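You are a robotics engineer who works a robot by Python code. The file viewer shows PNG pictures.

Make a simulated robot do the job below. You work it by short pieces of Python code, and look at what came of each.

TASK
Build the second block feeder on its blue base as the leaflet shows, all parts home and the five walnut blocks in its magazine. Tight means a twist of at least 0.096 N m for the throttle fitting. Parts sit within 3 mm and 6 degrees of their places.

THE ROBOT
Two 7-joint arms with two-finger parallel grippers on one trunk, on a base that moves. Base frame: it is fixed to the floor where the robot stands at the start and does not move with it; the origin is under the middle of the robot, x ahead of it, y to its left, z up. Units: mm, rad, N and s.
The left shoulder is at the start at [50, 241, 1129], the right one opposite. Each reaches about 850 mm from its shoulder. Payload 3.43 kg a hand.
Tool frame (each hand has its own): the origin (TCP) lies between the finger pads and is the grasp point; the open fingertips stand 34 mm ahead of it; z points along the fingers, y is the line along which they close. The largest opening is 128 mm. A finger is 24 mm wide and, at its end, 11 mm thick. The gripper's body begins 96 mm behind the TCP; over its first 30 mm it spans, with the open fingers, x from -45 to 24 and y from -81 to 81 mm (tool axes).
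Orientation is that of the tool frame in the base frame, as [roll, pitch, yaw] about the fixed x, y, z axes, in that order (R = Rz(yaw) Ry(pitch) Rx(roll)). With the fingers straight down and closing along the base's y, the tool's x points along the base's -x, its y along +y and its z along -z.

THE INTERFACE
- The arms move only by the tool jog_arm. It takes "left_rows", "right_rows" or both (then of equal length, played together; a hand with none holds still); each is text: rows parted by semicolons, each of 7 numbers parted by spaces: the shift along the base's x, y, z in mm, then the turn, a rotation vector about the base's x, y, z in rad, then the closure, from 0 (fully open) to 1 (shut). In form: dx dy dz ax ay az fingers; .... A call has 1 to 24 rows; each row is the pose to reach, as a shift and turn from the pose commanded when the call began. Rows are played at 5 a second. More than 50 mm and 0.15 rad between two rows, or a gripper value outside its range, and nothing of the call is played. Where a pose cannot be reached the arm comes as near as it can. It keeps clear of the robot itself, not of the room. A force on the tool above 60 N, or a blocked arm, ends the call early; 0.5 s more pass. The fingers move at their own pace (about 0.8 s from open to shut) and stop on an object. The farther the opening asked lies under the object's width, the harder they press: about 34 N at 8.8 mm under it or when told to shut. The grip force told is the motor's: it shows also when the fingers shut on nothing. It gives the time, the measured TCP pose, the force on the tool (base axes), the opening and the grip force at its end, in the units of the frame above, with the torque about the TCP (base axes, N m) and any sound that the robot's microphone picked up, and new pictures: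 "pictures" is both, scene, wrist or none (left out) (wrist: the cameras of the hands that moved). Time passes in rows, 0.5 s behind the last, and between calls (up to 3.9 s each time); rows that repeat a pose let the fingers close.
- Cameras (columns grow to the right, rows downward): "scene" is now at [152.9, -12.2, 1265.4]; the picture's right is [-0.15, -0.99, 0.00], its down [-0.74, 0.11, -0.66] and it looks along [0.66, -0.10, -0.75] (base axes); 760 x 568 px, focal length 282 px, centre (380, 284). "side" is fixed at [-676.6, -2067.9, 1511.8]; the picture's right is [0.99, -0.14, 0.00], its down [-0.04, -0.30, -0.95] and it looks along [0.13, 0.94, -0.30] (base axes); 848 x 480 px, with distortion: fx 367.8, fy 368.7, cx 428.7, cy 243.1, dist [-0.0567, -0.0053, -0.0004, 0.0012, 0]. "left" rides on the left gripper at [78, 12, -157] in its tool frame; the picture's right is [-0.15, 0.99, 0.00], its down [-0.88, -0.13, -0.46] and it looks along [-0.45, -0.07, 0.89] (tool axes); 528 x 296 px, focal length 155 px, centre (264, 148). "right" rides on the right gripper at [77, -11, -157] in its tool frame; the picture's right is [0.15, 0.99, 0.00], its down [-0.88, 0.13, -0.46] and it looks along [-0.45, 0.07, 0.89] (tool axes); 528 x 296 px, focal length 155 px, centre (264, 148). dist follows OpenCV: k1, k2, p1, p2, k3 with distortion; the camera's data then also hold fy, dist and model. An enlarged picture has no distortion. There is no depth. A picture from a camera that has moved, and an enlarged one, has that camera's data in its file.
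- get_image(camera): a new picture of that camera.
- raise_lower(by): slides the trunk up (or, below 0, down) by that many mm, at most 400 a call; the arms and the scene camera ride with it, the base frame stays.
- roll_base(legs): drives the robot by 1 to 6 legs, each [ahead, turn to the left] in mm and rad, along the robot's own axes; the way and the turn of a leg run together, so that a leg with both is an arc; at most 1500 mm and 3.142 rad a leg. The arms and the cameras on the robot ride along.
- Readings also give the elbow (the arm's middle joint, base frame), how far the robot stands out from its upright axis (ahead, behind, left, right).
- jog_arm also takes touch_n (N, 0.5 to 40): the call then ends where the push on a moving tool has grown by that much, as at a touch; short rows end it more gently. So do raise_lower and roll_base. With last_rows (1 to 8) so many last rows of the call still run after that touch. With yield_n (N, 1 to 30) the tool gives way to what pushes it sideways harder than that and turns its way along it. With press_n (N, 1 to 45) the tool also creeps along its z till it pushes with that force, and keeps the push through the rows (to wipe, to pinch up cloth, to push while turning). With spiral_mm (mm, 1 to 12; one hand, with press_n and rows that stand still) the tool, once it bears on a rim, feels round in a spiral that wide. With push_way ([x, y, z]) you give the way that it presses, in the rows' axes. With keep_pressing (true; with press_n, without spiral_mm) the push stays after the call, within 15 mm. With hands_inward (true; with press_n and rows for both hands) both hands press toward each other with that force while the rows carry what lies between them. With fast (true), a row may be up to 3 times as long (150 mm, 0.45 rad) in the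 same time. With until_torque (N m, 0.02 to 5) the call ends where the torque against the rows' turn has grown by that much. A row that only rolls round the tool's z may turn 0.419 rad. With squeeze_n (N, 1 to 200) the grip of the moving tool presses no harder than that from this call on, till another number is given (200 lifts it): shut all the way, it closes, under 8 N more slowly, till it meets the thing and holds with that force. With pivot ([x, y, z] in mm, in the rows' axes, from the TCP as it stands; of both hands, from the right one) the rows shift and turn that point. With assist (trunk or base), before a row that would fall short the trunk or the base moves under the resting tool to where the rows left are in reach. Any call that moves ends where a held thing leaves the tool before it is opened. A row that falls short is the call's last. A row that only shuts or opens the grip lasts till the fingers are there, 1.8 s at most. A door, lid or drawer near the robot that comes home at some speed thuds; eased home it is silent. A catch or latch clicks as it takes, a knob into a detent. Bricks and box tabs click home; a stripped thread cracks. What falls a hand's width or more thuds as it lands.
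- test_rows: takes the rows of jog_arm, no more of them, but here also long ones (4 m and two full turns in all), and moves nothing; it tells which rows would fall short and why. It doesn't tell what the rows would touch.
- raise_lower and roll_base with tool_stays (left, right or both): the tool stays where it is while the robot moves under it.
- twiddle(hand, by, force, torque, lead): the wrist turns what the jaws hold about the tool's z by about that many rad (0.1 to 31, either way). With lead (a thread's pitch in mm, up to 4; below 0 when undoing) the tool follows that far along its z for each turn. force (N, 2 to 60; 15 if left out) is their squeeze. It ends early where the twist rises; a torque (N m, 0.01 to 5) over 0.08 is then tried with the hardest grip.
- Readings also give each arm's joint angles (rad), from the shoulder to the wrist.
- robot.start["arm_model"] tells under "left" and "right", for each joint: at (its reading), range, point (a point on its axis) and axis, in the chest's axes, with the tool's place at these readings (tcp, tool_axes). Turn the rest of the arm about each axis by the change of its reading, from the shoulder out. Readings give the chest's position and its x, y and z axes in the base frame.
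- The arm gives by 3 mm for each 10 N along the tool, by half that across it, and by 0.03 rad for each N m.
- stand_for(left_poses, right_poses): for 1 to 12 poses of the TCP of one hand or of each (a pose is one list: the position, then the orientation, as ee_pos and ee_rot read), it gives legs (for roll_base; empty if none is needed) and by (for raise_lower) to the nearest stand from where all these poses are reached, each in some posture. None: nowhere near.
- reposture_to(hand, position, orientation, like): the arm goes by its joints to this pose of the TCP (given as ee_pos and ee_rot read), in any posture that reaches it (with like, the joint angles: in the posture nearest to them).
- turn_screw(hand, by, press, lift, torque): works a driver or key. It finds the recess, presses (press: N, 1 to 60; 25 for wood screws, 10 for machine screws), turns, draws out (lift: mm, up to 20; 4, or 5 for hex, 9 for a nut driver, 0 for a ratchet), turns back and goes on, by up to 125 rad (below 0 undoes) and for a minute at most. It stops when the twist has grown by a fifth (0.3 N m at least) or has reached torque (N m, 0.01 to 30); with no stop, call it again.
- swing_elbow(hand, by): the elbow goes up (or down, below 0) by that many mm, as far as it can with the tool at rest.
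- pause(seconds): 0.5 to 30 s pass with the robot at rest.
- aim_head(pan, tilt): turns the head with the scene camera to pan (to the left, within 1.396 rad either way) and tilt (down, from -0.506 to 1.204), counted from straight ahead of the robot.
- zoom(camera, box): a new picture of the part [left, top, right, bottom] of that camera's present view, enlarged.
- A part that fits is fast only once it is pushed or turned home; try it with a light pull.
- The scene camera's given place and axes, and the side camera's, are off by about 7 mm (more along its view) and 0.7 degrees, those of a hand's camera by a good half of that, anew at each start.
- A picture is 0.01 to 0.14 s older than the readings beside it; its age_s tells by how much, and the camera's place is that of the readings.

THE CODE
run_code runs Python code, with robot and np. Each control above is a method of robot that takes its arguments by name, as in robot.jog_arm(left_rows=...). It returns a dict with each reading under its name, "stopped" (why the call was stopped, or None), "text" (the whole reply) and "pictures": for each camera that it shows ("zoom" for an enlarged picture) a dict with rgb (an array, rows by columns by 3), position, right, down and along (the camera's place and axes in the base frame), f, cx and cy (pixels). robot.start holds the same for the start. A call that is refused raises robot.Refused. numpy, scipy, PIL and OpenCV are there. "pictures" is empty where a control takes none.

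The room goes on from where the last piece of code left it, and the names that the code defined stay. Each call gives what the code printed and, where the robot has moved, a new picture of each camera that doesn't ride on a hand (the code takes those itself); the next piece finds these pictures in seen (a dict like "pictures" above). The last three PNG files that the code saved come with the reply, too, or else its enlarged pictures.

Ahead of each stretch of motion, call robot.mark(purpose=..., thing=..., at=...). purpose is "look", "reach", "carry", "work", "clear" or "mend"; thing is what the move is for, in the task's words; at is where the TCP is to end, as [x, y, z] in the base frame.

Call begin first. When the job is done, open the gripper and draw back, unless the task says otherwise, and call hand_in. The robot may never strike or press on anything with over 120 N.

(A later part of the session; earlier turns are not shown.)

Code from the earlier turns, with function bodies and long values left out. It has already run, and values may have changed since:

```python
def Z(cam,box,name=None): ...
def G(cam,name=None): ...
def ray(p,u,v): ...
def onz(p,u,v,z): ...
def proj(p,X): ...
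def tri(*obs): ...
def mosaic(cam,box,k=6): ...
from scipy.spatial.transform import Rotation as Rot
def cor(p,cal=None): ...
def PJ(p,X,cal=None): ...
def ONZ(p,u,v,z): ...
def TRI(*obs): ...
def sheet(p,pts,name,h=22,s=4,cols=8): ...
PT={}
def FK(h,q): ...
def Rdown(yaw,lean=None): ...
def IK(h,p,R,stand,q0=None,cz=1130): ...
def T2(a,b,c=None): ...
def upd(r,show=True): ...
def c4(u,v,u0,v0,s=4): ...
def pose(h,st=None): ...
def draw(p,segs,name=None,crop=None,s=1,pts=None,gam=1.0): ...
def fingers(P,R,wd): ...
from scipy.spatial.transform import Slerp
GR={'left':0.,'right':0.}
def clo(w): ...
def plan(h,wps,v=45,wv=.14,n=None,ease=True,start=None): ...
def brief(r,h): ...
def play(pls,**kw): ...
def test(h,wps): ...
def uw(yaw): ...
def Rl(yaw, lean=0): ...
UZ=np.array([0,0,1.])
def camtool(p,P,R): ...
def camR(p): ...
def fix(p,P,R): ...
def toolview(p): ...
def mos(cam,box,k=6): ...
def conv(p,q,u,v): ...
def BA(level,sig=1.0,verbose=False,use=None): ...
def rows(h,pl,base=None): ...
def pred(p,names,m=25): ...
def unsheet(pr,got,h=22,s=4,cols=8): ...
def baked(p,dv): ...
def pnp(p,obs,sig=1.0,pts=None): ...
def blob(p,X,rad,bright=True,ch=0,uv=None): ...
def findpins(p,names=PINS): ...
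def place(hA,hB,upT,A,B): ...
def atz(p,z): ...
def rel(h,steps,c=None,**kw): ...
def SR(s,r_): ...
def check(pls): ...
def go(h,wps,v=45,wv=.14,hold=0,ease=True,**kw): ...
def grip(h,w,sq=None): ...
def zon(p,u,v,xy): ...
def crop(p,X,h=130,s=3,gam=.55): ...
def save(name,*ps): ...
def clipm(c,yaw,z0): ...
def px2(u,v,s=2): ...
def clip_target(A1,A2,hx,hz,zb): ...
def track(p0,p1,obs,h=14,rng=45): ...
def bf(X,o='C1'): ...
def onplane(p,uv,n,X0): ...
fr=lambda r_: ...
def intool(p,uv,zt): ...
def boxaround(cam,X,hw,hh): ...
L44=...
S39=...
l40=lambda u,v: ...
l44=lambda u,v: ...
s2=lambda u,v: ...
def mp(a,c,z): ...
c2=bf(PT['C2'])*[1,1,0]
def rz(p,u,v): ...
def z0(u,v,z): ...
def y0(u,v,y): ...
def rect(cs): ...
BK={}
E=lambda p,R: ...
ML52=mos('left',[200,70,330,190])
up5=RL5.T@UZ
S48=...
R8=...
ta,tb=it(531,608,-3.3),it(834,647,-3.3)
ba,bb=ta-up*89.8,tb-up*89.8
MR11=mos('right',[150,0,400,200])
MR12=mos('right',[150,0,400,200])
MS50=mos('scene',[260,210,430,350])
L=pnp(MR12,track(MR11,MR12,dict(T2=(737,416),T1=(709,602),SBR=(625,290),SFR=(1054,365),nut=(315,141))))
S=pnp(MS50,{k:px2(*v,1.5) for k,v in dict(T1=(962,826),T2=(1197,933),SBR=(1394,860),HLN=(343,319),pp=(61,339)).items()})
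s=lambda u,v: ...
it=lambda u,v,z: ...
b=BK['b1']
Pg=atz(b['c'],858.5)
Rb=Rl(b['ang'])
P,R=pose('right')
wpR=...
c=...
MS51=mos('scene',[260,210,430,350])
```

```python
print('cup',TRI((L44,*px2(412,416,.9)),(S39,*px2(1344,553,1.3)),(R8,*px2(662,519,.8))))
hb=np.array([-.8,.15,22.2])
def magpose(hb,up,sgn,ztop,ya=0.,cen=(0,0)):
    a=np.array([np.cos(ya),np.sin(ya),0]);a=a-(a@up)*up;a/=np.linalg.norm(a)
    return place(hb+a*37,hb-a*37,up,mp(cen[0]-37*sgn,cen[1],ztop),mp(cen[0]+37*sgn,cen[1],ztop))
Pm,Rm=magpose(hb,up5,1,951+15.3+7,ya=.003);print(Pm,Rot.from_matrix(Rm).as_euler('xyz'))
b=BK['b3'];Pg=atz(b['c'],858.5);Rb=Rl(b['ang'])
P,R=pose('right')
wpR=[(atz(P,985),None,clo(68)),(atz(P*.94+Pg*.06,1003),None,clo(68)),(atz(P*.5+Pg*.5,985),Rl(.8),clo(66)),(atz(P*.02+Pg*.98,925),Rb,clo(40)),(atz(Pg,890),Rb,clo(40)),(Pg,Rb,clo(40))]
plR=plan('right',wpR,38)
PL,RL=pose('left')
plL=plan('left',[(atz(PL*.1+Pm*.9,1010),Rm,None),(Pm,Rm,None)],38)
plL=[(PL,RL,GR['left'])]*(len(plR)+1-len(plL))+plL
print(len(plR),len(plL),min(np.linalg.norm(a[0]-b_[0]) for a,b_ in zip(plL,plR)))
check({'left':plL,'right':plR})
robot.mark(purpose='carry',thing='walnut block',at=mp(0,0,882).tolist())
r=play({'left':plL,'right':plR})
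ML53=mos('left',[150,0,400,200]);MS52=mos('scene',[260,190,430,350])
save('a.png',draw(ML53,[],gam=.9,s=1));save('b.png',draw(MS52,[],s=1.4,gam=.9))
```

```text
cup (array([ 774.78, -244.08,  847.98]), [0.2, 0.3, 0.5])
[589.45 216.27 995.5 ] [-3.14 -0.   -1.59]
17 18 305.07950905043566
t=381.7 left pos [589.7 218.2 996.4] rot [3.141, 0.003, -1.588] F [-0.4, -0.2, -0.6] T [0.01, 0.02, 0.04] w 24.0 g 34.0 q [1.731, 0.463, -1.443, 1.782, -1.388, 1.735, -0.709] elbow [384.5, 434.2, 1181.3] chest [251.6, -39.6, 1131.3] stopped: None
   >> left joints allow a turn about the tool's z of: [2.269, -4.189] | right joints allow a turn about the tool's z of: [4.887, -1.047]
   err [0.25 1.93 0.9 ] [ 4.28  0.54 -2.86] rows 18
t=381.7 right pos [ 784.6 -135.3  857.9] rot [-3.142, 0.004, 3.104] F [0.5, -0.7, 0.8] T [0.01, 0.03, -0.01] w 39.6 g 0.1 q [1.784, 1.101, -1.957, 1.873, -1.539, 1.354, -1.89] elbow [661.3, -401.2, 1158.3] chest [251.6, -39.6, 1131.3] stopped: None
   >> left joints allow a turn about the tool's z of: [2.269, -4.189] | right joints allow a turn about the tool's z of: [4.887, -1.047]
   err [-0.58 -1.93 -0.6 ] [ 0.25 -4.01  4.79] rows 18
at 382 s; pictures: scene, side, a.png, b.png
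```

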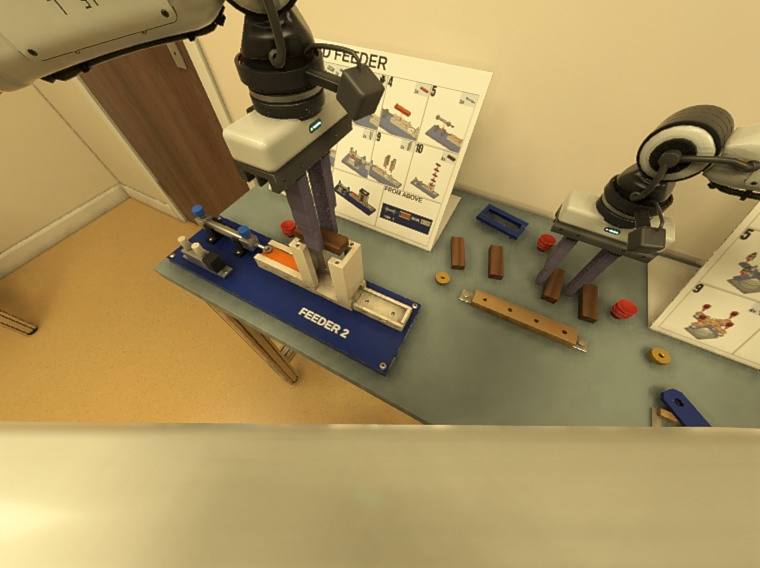

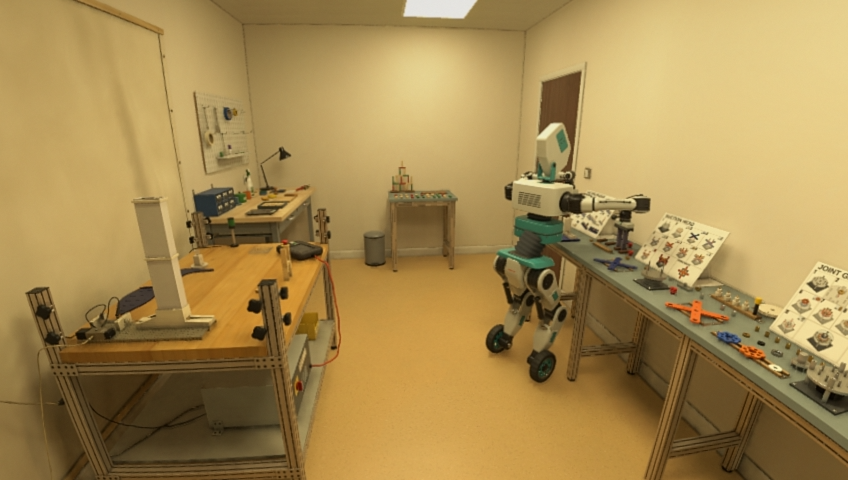

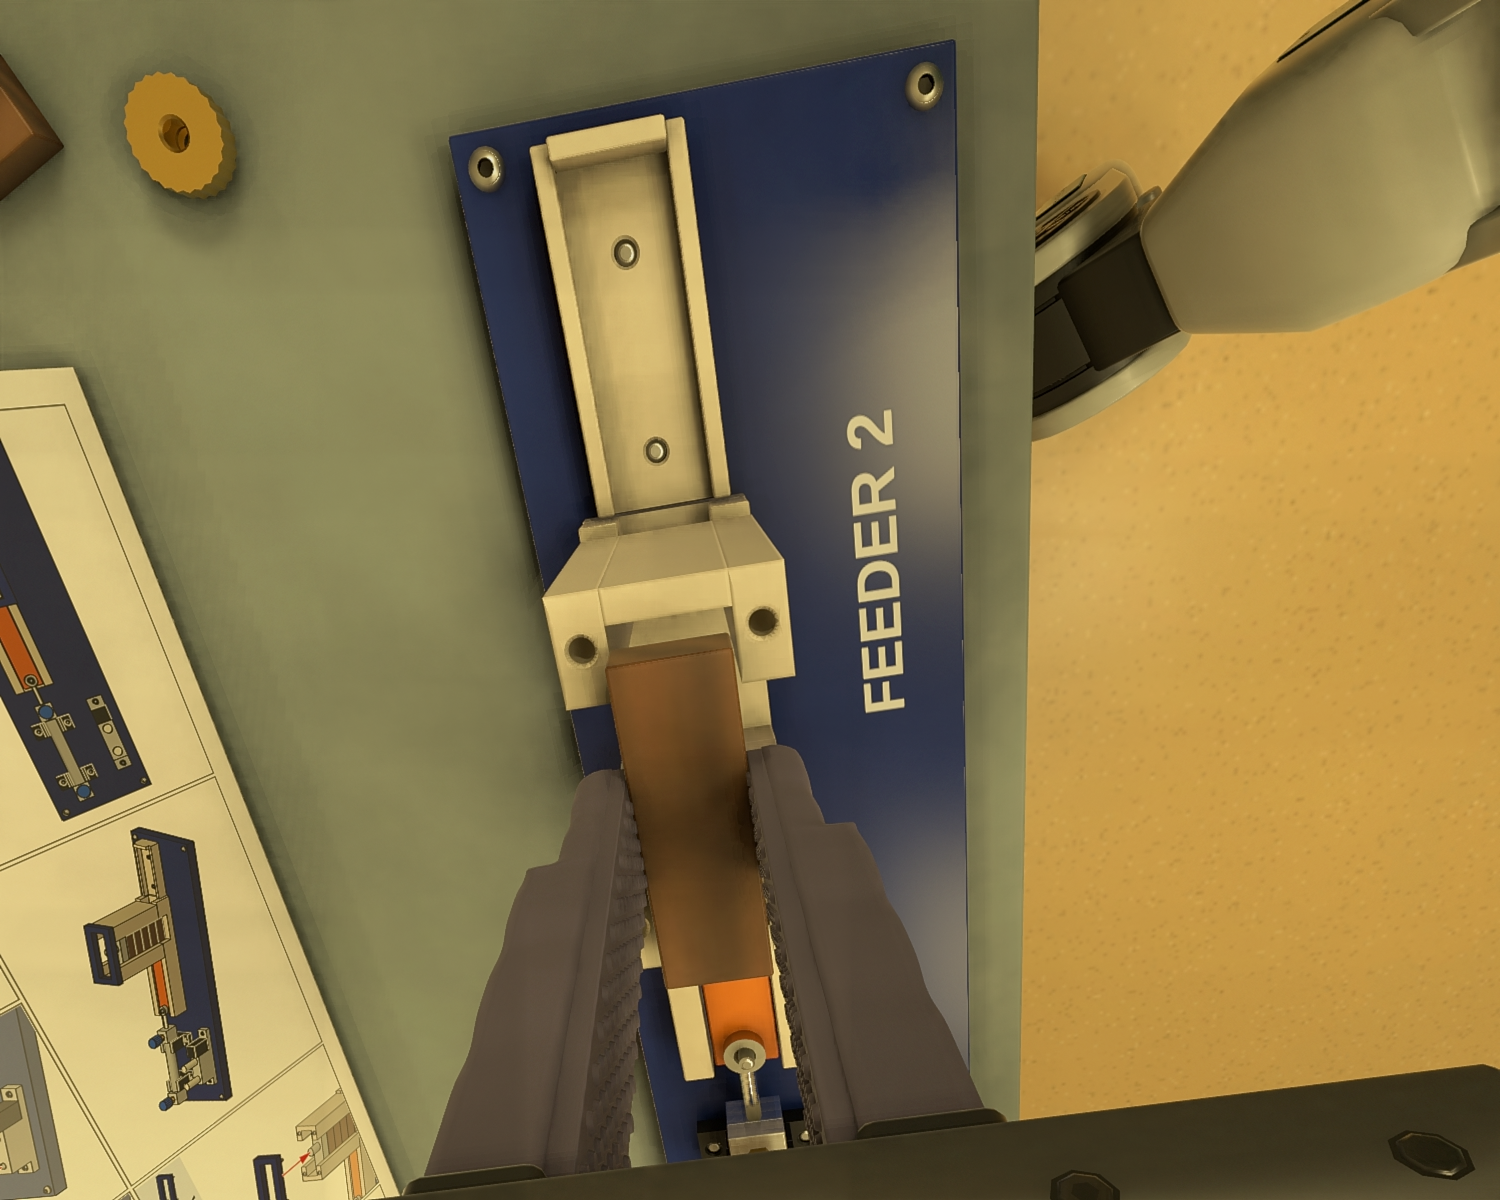

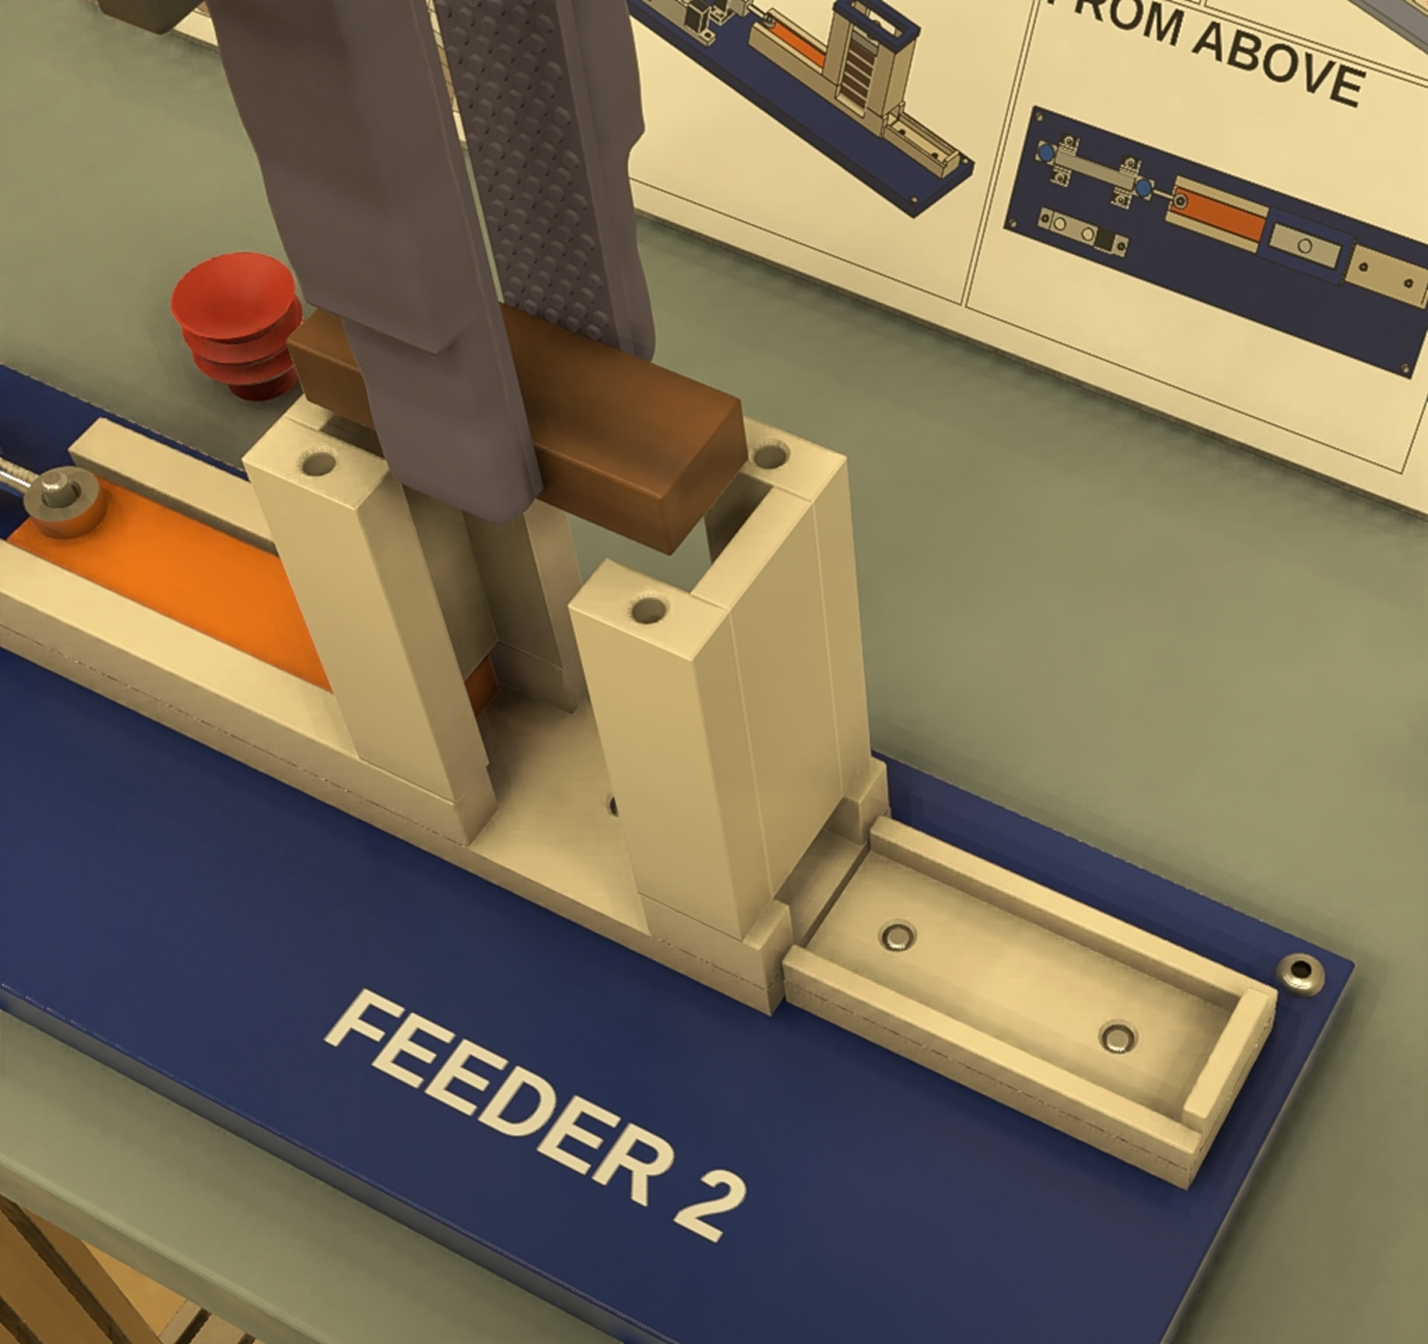

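```python
L=pnp(ML53,dict(T2=(625,252),T1=(656,450),SBR=(486,167),SFR=(925,84),nut=(174,133),pp=(747,1062),B2=(714,1147)))
S=pnp(MS52,{k:px2(*v,1.4) for k,v in dict(T1=(898,937),T2=(1117,1037),SBR=(1301,969),HLN=(319,462),pp=(56,483)).items()})
s=lambda u,v:(S,*px2(u,v,1.4))
P,R=L['tool'];print('block by hand',bf(P+R@hb)-c2,Rot.from_matrix(Rm@R.T).as_rotvec()*1000)
Q={}
for n,a,b in [('HRF',(582,649),(771,454)),('HRN',(763,621),(648,609)),('back far',(543,598),(847,457)),('back near',(783,558),(694,660)),('in far',(605,625),(774,487)),('in near',(733,605),(690,593)),('front near',(795,675),(569,604)),('front near in',(743,680),(607,559)),('blk top far',(607,668),(741,400)),('blk top near',(733,648),(661,499)),('blk bot near',(729,633),(669,554)),('blk top near L',(772,974),(288,340))]:
    X,e=TRI((L,*a),s(*b));Q[n]=X;print(n,bf(X)-c2,e)
print([bf(ONZ(*s(*q),951))-c2 for q in [(319,462),(242,457),(355,506),(388,461),(320,430)]])
```

```text
pnp left dv [ 0.27  0.22 -0.4 ] [ 1.83  0.08 -0.15] res {'T2': [0.7, 1.3], 'T1': [-0.3, 0.6], 'SBR': [-0.4, 0.4], 'SFR': [0.5, -0.7], 'nut': [-0.4, -0.7], 'pp': [-0.6, 0.5], 'B2': [0.8, -2.0]}
pnp scene dv [ 0.48  0.7  -0.94] [0.66 0.45 0.15] res {'T1': [0.4, 0.2], 'T2': [0.5, 1.3], 'SBR': [-0.0, -1.3], 'HLN': [-0.5, 1.5], 'pp': [-0.1, -2.5]}
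block by hand [  1.66   0.38 974.11] [-0.76 -0.55  2.25]
HRF [-34.68  19.15 951.73] [0.0, 0.0]
HRN [-34.44 -19.66 951.28] [0.1, 0.1]
back far [-46.25  25.19 951.09] [0.1, 0.1]
back near [-46.55 -25.04 951.06] [0.1, 0.1]
in far [-38.7   13.44 950.95] [0.0, 0.0]
in near [-38.84 -13.76 951.64] [0.0, 0.0]
front near [-22.22 -25.12 951.51] [0.1, 0.1]
front near in [-22.65 -13.96 951.51] [0.1, 0.1]
blk top far [-34.56  12.59 971.1 ] [0.1, 0.1]
blk top near [-34.69 -12.05 971.21] [0.1, 0.1]
blk bot near [-34.48 -12.07 957.45] [0.0, 0.0]
blk top near L [ 40.35 -11.5  971.04] [0.1, 0.1]
[array([ 34.08, -18.85, 951.  ]), array([ 46.62, -24.21, 951.  ]), array([ 22.42, -24.09, 951.  ]), array([ 23.64, -13.02, 951.  ]), array([ 38.56, -12.7 , 951.  ])]
at 382 s; pictures: none, as the robot has not moved
```

```python
PT['HRF']=mp(-34.55,19.2,951.3);PT['HRN']=mp(-34.45,-19.55,951.3);PT['HLN']=mp(34.1,-19.05,951.2);PT['HLF']=mp(34.1,19.65,951.2)
zs_=[1.5,4,7,10,15]+list(np.arange(25,106,10))+[109,112,114.5,117]
r=rel('left',[(-.4,-2.7,-z) for z in zs_],touch_n=6)
ML54=mos('left',[190,60,340,200]);MS53=mos('scene',[270,220,400,330])
save('a.png',draw(ML54,[],gam=.8,s=1.2));save('b.png',draw(MS53,[],s=1.6,gam=.9))
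MR13=mos('right',[150,20,400,200]);save('c.png',draw(MR13,[],gam=.8,s=1))
```

```text
t=387.7 left pos [590.9 215.1 884.1] rot [3.141, 0.003, -1.588] F [0.1, -0.1, 0.6] T [0.03, 0.0, 0.01] w 24.0 g 34.3 q [1.541, 0.473, -1.573, 1.834, -1.6, 1.564, -0.689] elbow [386.2, 439.4, 1124.0] chest [251.6, -39.6, 1131.3] stopped: stopped in row 18 (left hand): the force on the tool changed by as much as was asked; the commanded pose now lies on the row's line, as far along as the tool got
   >> left joints allow a turn about the tool's z of: [2.269, -3.665] | stopped in row 18 (left hand): the force on the tool changed by as much as was asked; the commanded pose now lies on the row's line, as far along as the tool got
at 388 s; pictures: scene, side, a.png, b.png, c.png
```

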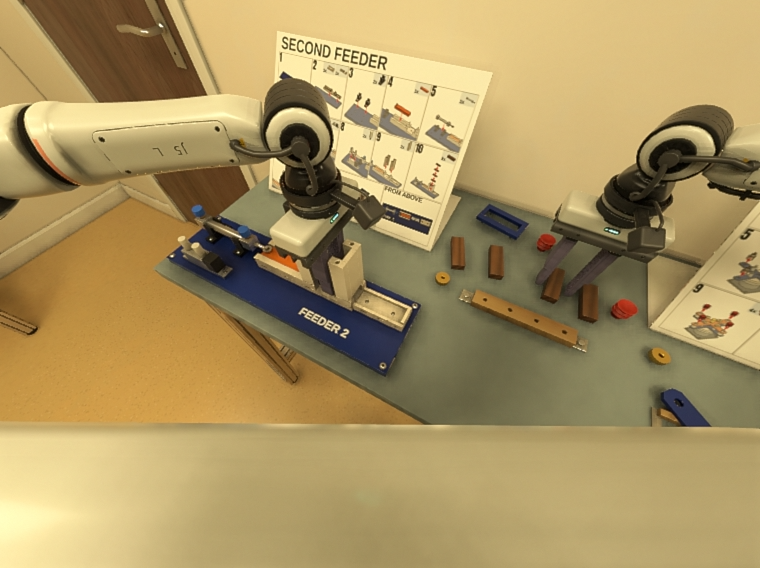

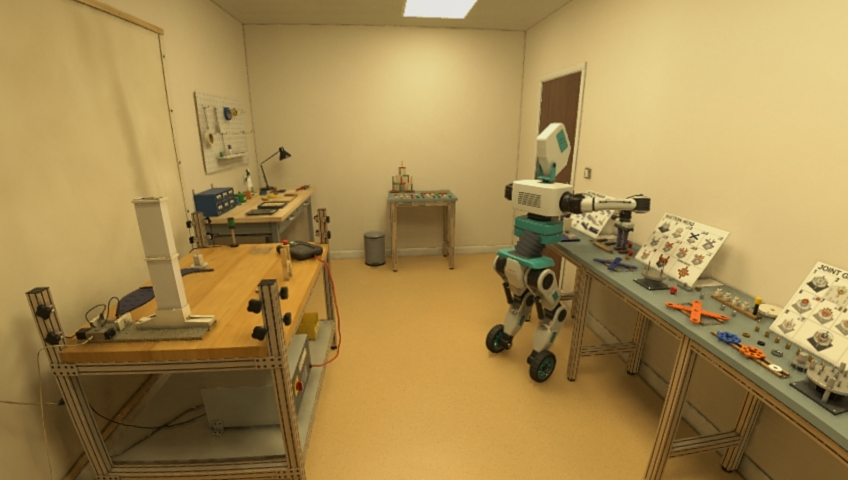

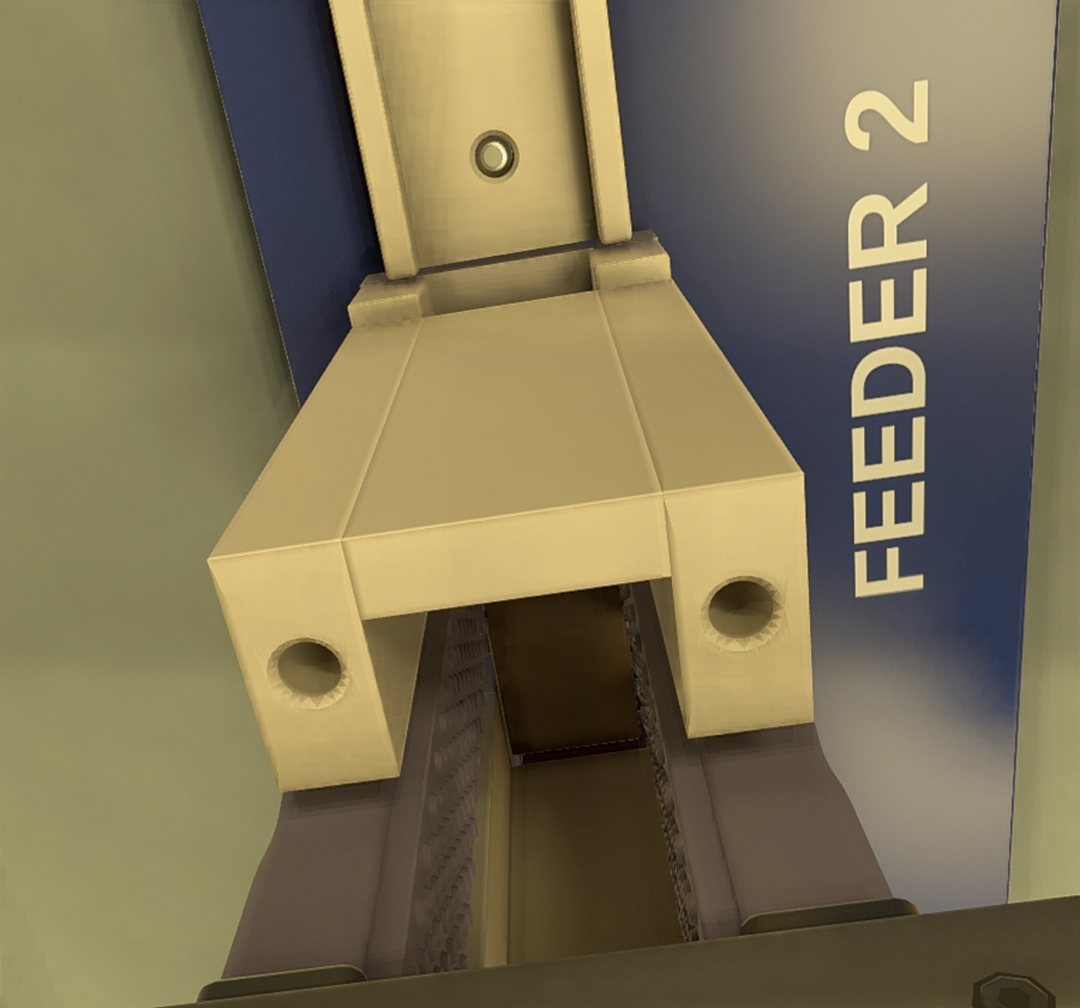

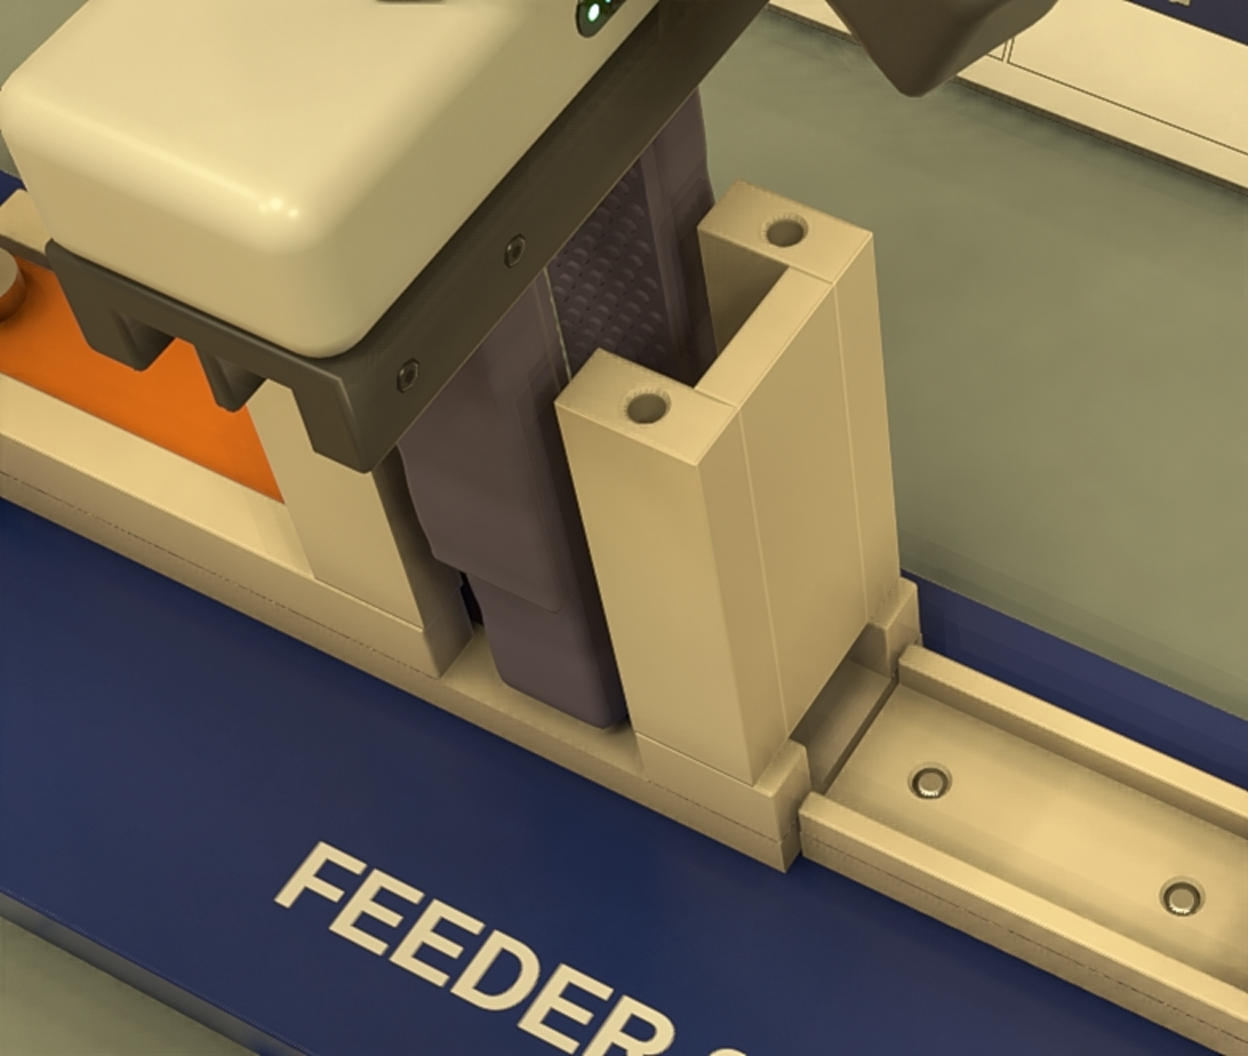

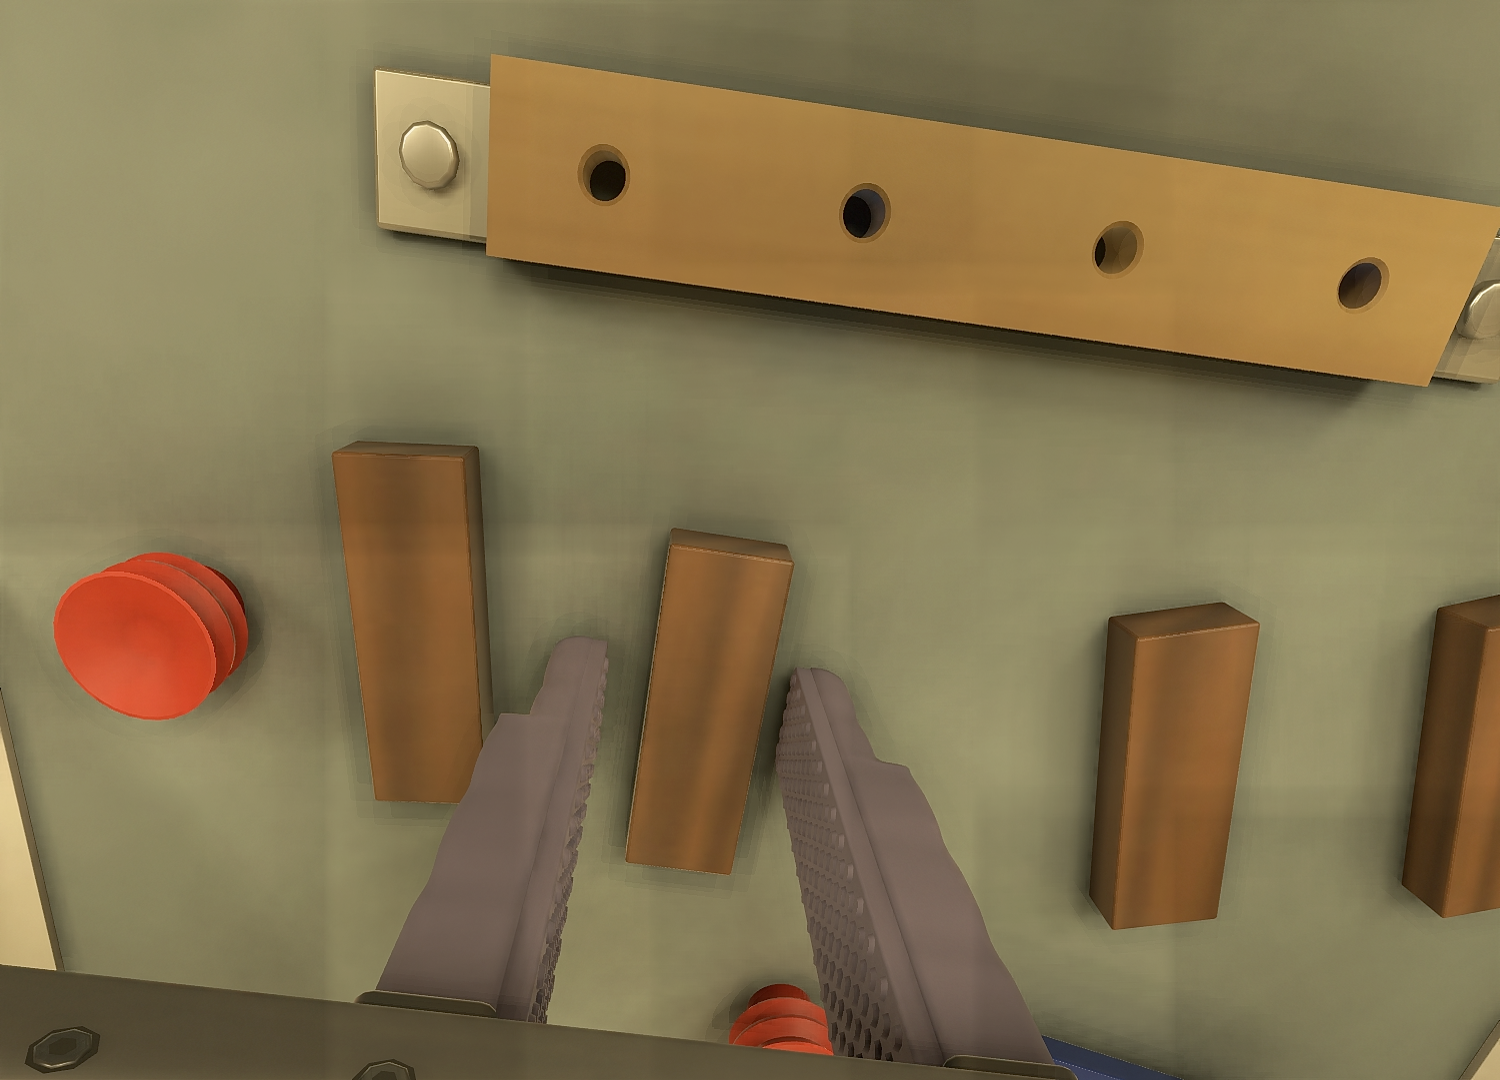

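```python
R13=L=pnp(MR13,dict(rs2=(428,154),rh2=(866,212),rh3=(1118,248),rh1=(1364,284)))
P,R=L['tool'];print(P)
cs=[TRI((L,*a),(S39,*px2(*b,1.3)),(S48,*c)) for a,b,c in [((793,562),(826,634),(675,752)),((730,874),(829,420),(727,581)),((626,861),(922,429),(805,609)),((670,544),(927,641),(763,785))]]
print(cs);b=rect([c[0] for c in cs]);print(b)
q=R.T@(b['c']-P);print(q)
d=R[:,1]*q[1]+R[:,0]*q[0]*.7
robot.mark(purpose='clear',thing='walnut block',at=[500,530,1010])
GR['left']=clo(36)
row=lambda s,c:' '.join('%.2f'%x for x in s)+' 0 0 0 %.3f'%c
r=upd(robot.jog_arm(left_rows=row((0,0,0),GR['left']),right_rows=row(d,GR['right'])),False);brief(r,'left');brief(r,'right')
PL,RL=pose('left')
plL=plan('left',[(atz(PL,940),None,None),(atz(PL,995),None,None),(atz(PL*.85+np.array([500,530,0])*.15,1012),None,None),([500,530,1012],None,None)],42)
for p,_,c in plL: print(p)
check({'left':plL})
P,R=pose('right')
r=play({'left':plL,'right':[(P,R,clo(6))]}) if False else None
rowsL=rows('left',plL);n=len(plL)
r=upd(robot.jog_arm(left_rows=rowsL,right_rows='; '.join([row((0,0,0),clo(6))]*n)),False);GR['right']=clo(6);brief(r,'left');brief(r,'right')
MR14=mos('right',[200,70,330,190]);save('a.png',draw(MR14,[],gam=.7,s=1.5))
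MS54=mos('scene',[270,210,400,330]);save('b.png',draw(MS54,[],s=1.6,gam=.9))
```

```text
pnp right dv [ 0.19  0.61 -0.64] [-0.18  0.78 -0.88] res {'rs2': [-0.1, 0.6], 'rh2': [-0.3, -1.0], 'rh3': [0.4, 1.9], 'rh1': [0.1, -1.1]}
[ 784.73 -135.2   858.82]
[(array([ 749.02, -119.55,  833.89]), [0.1, 0.2, 0.2]), (array([ 822.24, -122.77,  835.52]), [0.4, 0.1, 0.4]), (array([ 822.21, -147.03,  834.57]), [0.1, 0.3, 0.2]), (array([ 747.86, -144.06,  835.1 ]), [0.3, 0.2, 0.2])]
{'c': array([ 785.33, -133.36,  834.77]), 'ang': np.float64(-0.0419285635725988), 'L': np.float64(73.85298140156424), 'W': np.float64(24.391378005769443), 'cs': array([[ 749.02, -119.55,  833.89],
       [ 822.24, -122.77,  835.52],
       [ 822.21, -147.03,  834.57],
       [ 747.86, -144.06,  835.1 ]])}
[-0.48  1.86 24.05]
t=388.7 left pos [590.9 215.1 884.2] rot [3.141, 0.003, -1.588] F [0.2, -0.4, -0.6] T [-0.03, -0.05, 0.01] w 35.8 g 0.0 q [1.541, 0.473, -1.573, 1.834, -1.602, 1.564, -0.689] elbow [386.2, 439.4, 1124.0] chest [251.6, -39.6, 1131.3] stopped: None
   >> left joints allow a turn about the tool's z of: [2.269, -3.665] | right joints allow a turn about the tool's z of: [4.887, -1.047]
t=388.7 right pos [ 784.7 -132.8  858.7] rot [3.141, 0.002, 3.103] F [0.3, -0.6, 0.3] T [0.02, -0.01, 0.05] w 39.6 g 0.1 q [1.782, 1.093, -1.955, 1.869, -1.538, 1.354, -1.885] elbow [665.2, -402.2, 1157.2] chest [251.6, -39.6, 1131.3] stopped: None
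   >> left joints allow a turn about the tool's z of: [2.269, -3.665] | right joints allow a turn about the tool's z of: [4.887, -1.047]
[590.9  215.1  908.95]
[590.9  215.1  950.99]
[590.9  215.1  993.04]
[ 581.81  246.61 1010.25]
[ 570.03  287.39 1012.  ]
[ 558.88  326.01 1012.  ]
[ 547.63  365.   1012.  ]
[ 536.25  404.42 1012.  ]
[ 524.73  444.32 1012.  ]
[ 513.05  484.78 1012.  ]
[ 504.18  515.53 1012.  ]
[ 500.  530. 1012.]
t=391.5 left pos [ 499.3  529.5 1013.3] rot [-3.138, -0.002, -1.586] F [-0.6, -0.2, -0.9] T [0.07, 0.02, 0.02] w 35.8 g 0.2 q [1.71, 1.075, -1.386, 1.513, -1.518, 1.88, -1.597] elbow [214.8, 505.9, 1154.7] chest [250.9, -40.4, 1129.6] stopped: None
   >> left joints allow a turn about the tool's z of: [1.396, -4.538] | right joints allow a turn about the tool's z of: [4.887, -1.047]
t=391.5 right pos [ 784.8 -133.2  858.6] rot [3.141, 0.002, 3.103] F [0.7, -0.2, 0.4] T [0.0, 0.0, 0.01] w 24.0 g 33.9 q [1.785, 1.094, -1.955, 1.869, -1.536, 1.358, -1.887] elbow [659.6, -400.5, 1157.1] chest [250.9, -40.4, 1129.6] stopped: None
   >> left joints allow a turn about the tool's z of: [1.396, -4.538] | right joints allow a turn about the tool's z of: [4.887, -1.047]
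at 392 s; pictures: scene, side, a.png, b.png
```

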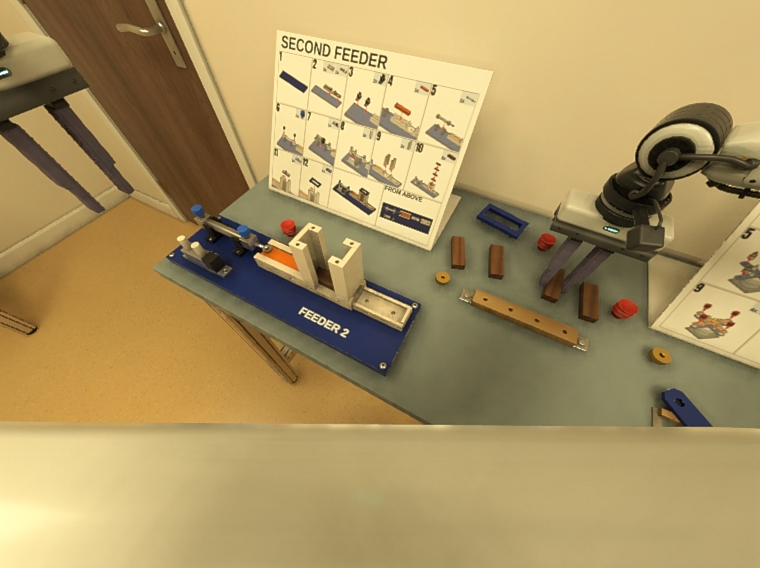

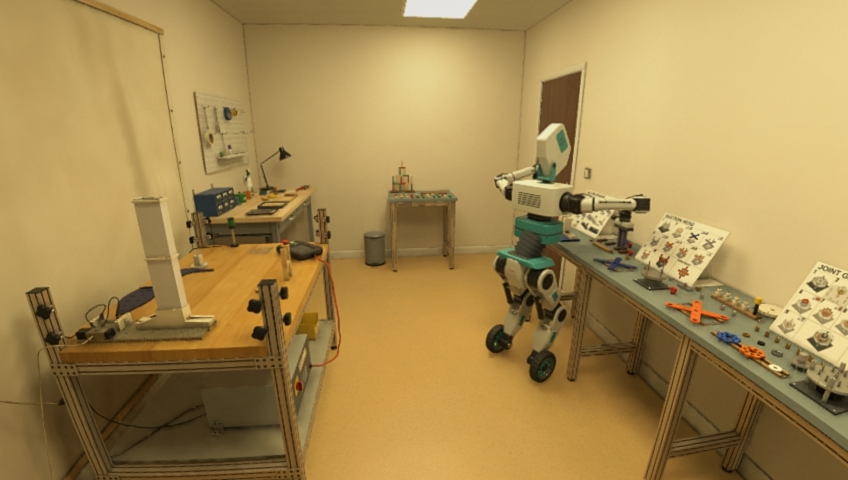

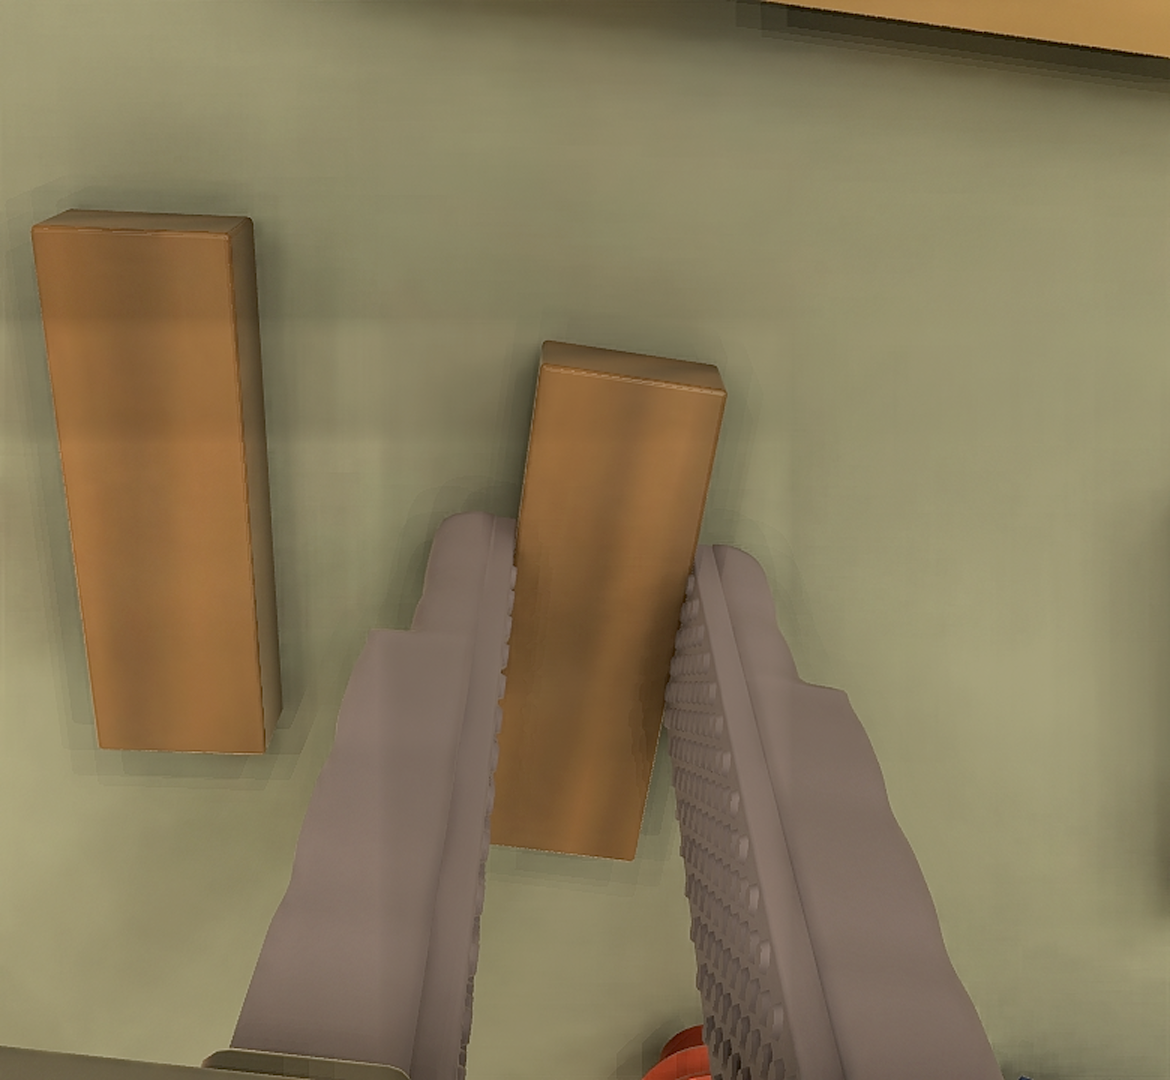

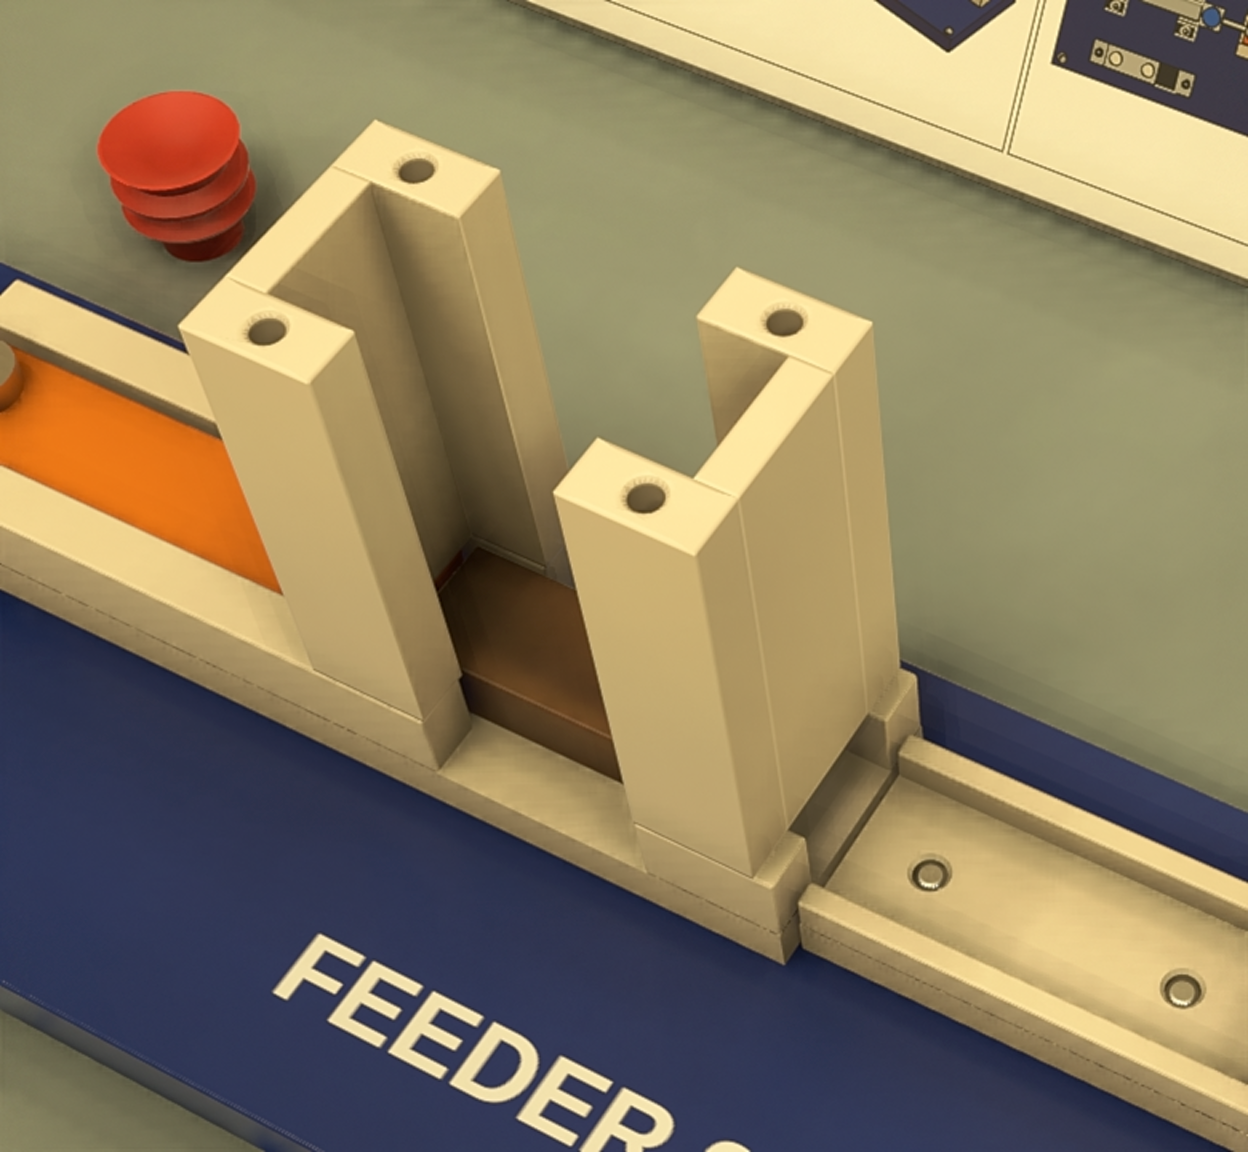

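```python
def inhand(M,c,z,s=1.5):
    a,b_,d=[intool(M,px2(*q,s),z) for q in c]   # camera-end left, camera-end right, far-end right
    e=b_-d;cen=(a+d)/2
    print('inhand',cen,'L',np.linalg.norm(e).round(2),'W',np.linalg.norm(a-b_).round(2),'ang',np.arctan2(e[1],e[0]).round(4))
    return cen,np.arctan2(e[1],e[0])
hb,ya=inhand(MR14,[(541,364),(727,393),(634,861)],24.)
def tomag(hb,ya,up,sgn=1,h=14.3,via=None):
    Pm,Rm=magpose(hb,up,sgn,951.2+h+7,ya=ya,cen=(-.1,.1));P,R=pose('right')
    wp=[(atz(P,895),None,None),(atz(P*.8+Pm*.2,975),Slerp([0,1],Rot.from_matrix([R,Rm]))(.25).as_matrix(),None),(atz(P*.3+Pm*.7,1010),Slerp([0,1],Rot.from_matrix([R,Rm]))(.8).as_matrix(),None),(atz(P*.02+Pm*.98,1008),Rm,None),(Pm,Rm,None)]
    pl=plan('right',wp,42)
    for p,Rr,_ in pl:
        q=bf(p)-c2
        if abs(q[0])<95 and abs(q[1])<75: assert p[2]>993,p
    check({'right':pl});play({'right':pl});return Pm,Rm
P,R=pose('right');upb=(R.T@UZ+R13['tool'][1].T@UZ)/2
robot.mark(purpose='carry',thing='walnut block',at=mp(0,0,897).tolist())
Pm,Rm=tomag(hb,ya*.5,upb)
MR15=mos('right',[150,0,400,200]);MS55=mos('scene',[260,190,430,350])
save('a.png',draw(MR15,[],gam=.9,s=1));save('b.png',draw(MS55,[],s=1.4,gam=.9))
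```

```text
inhand [-0.64  0.02 24.  ] L 74.34 W 24.76 ang 0.0017
t=395.0 right pos [587.7 218.5 995.8] rot [3.141, 0.0, -1.588] F [-0.4, -0.1, -0.1] T [0.04, 0.0, -0.03] w 24.0 g 34.4 q [1.869, -0.026, -1.604, 1.372, -1.269, 1.592, -2.836] elbow [652.7, -74.5, 1222.3] chest [250.9, -40.4, 1130.1] stopped: None
   >> right joints allow a turn about the tool's z of: [5.061, -0.175]
   err [-1.73  2.25 -0.7 ] [-2.24  0.39 -0.71] rows 15
at 395 s; pictures: scene, side, a.png, b.png
```

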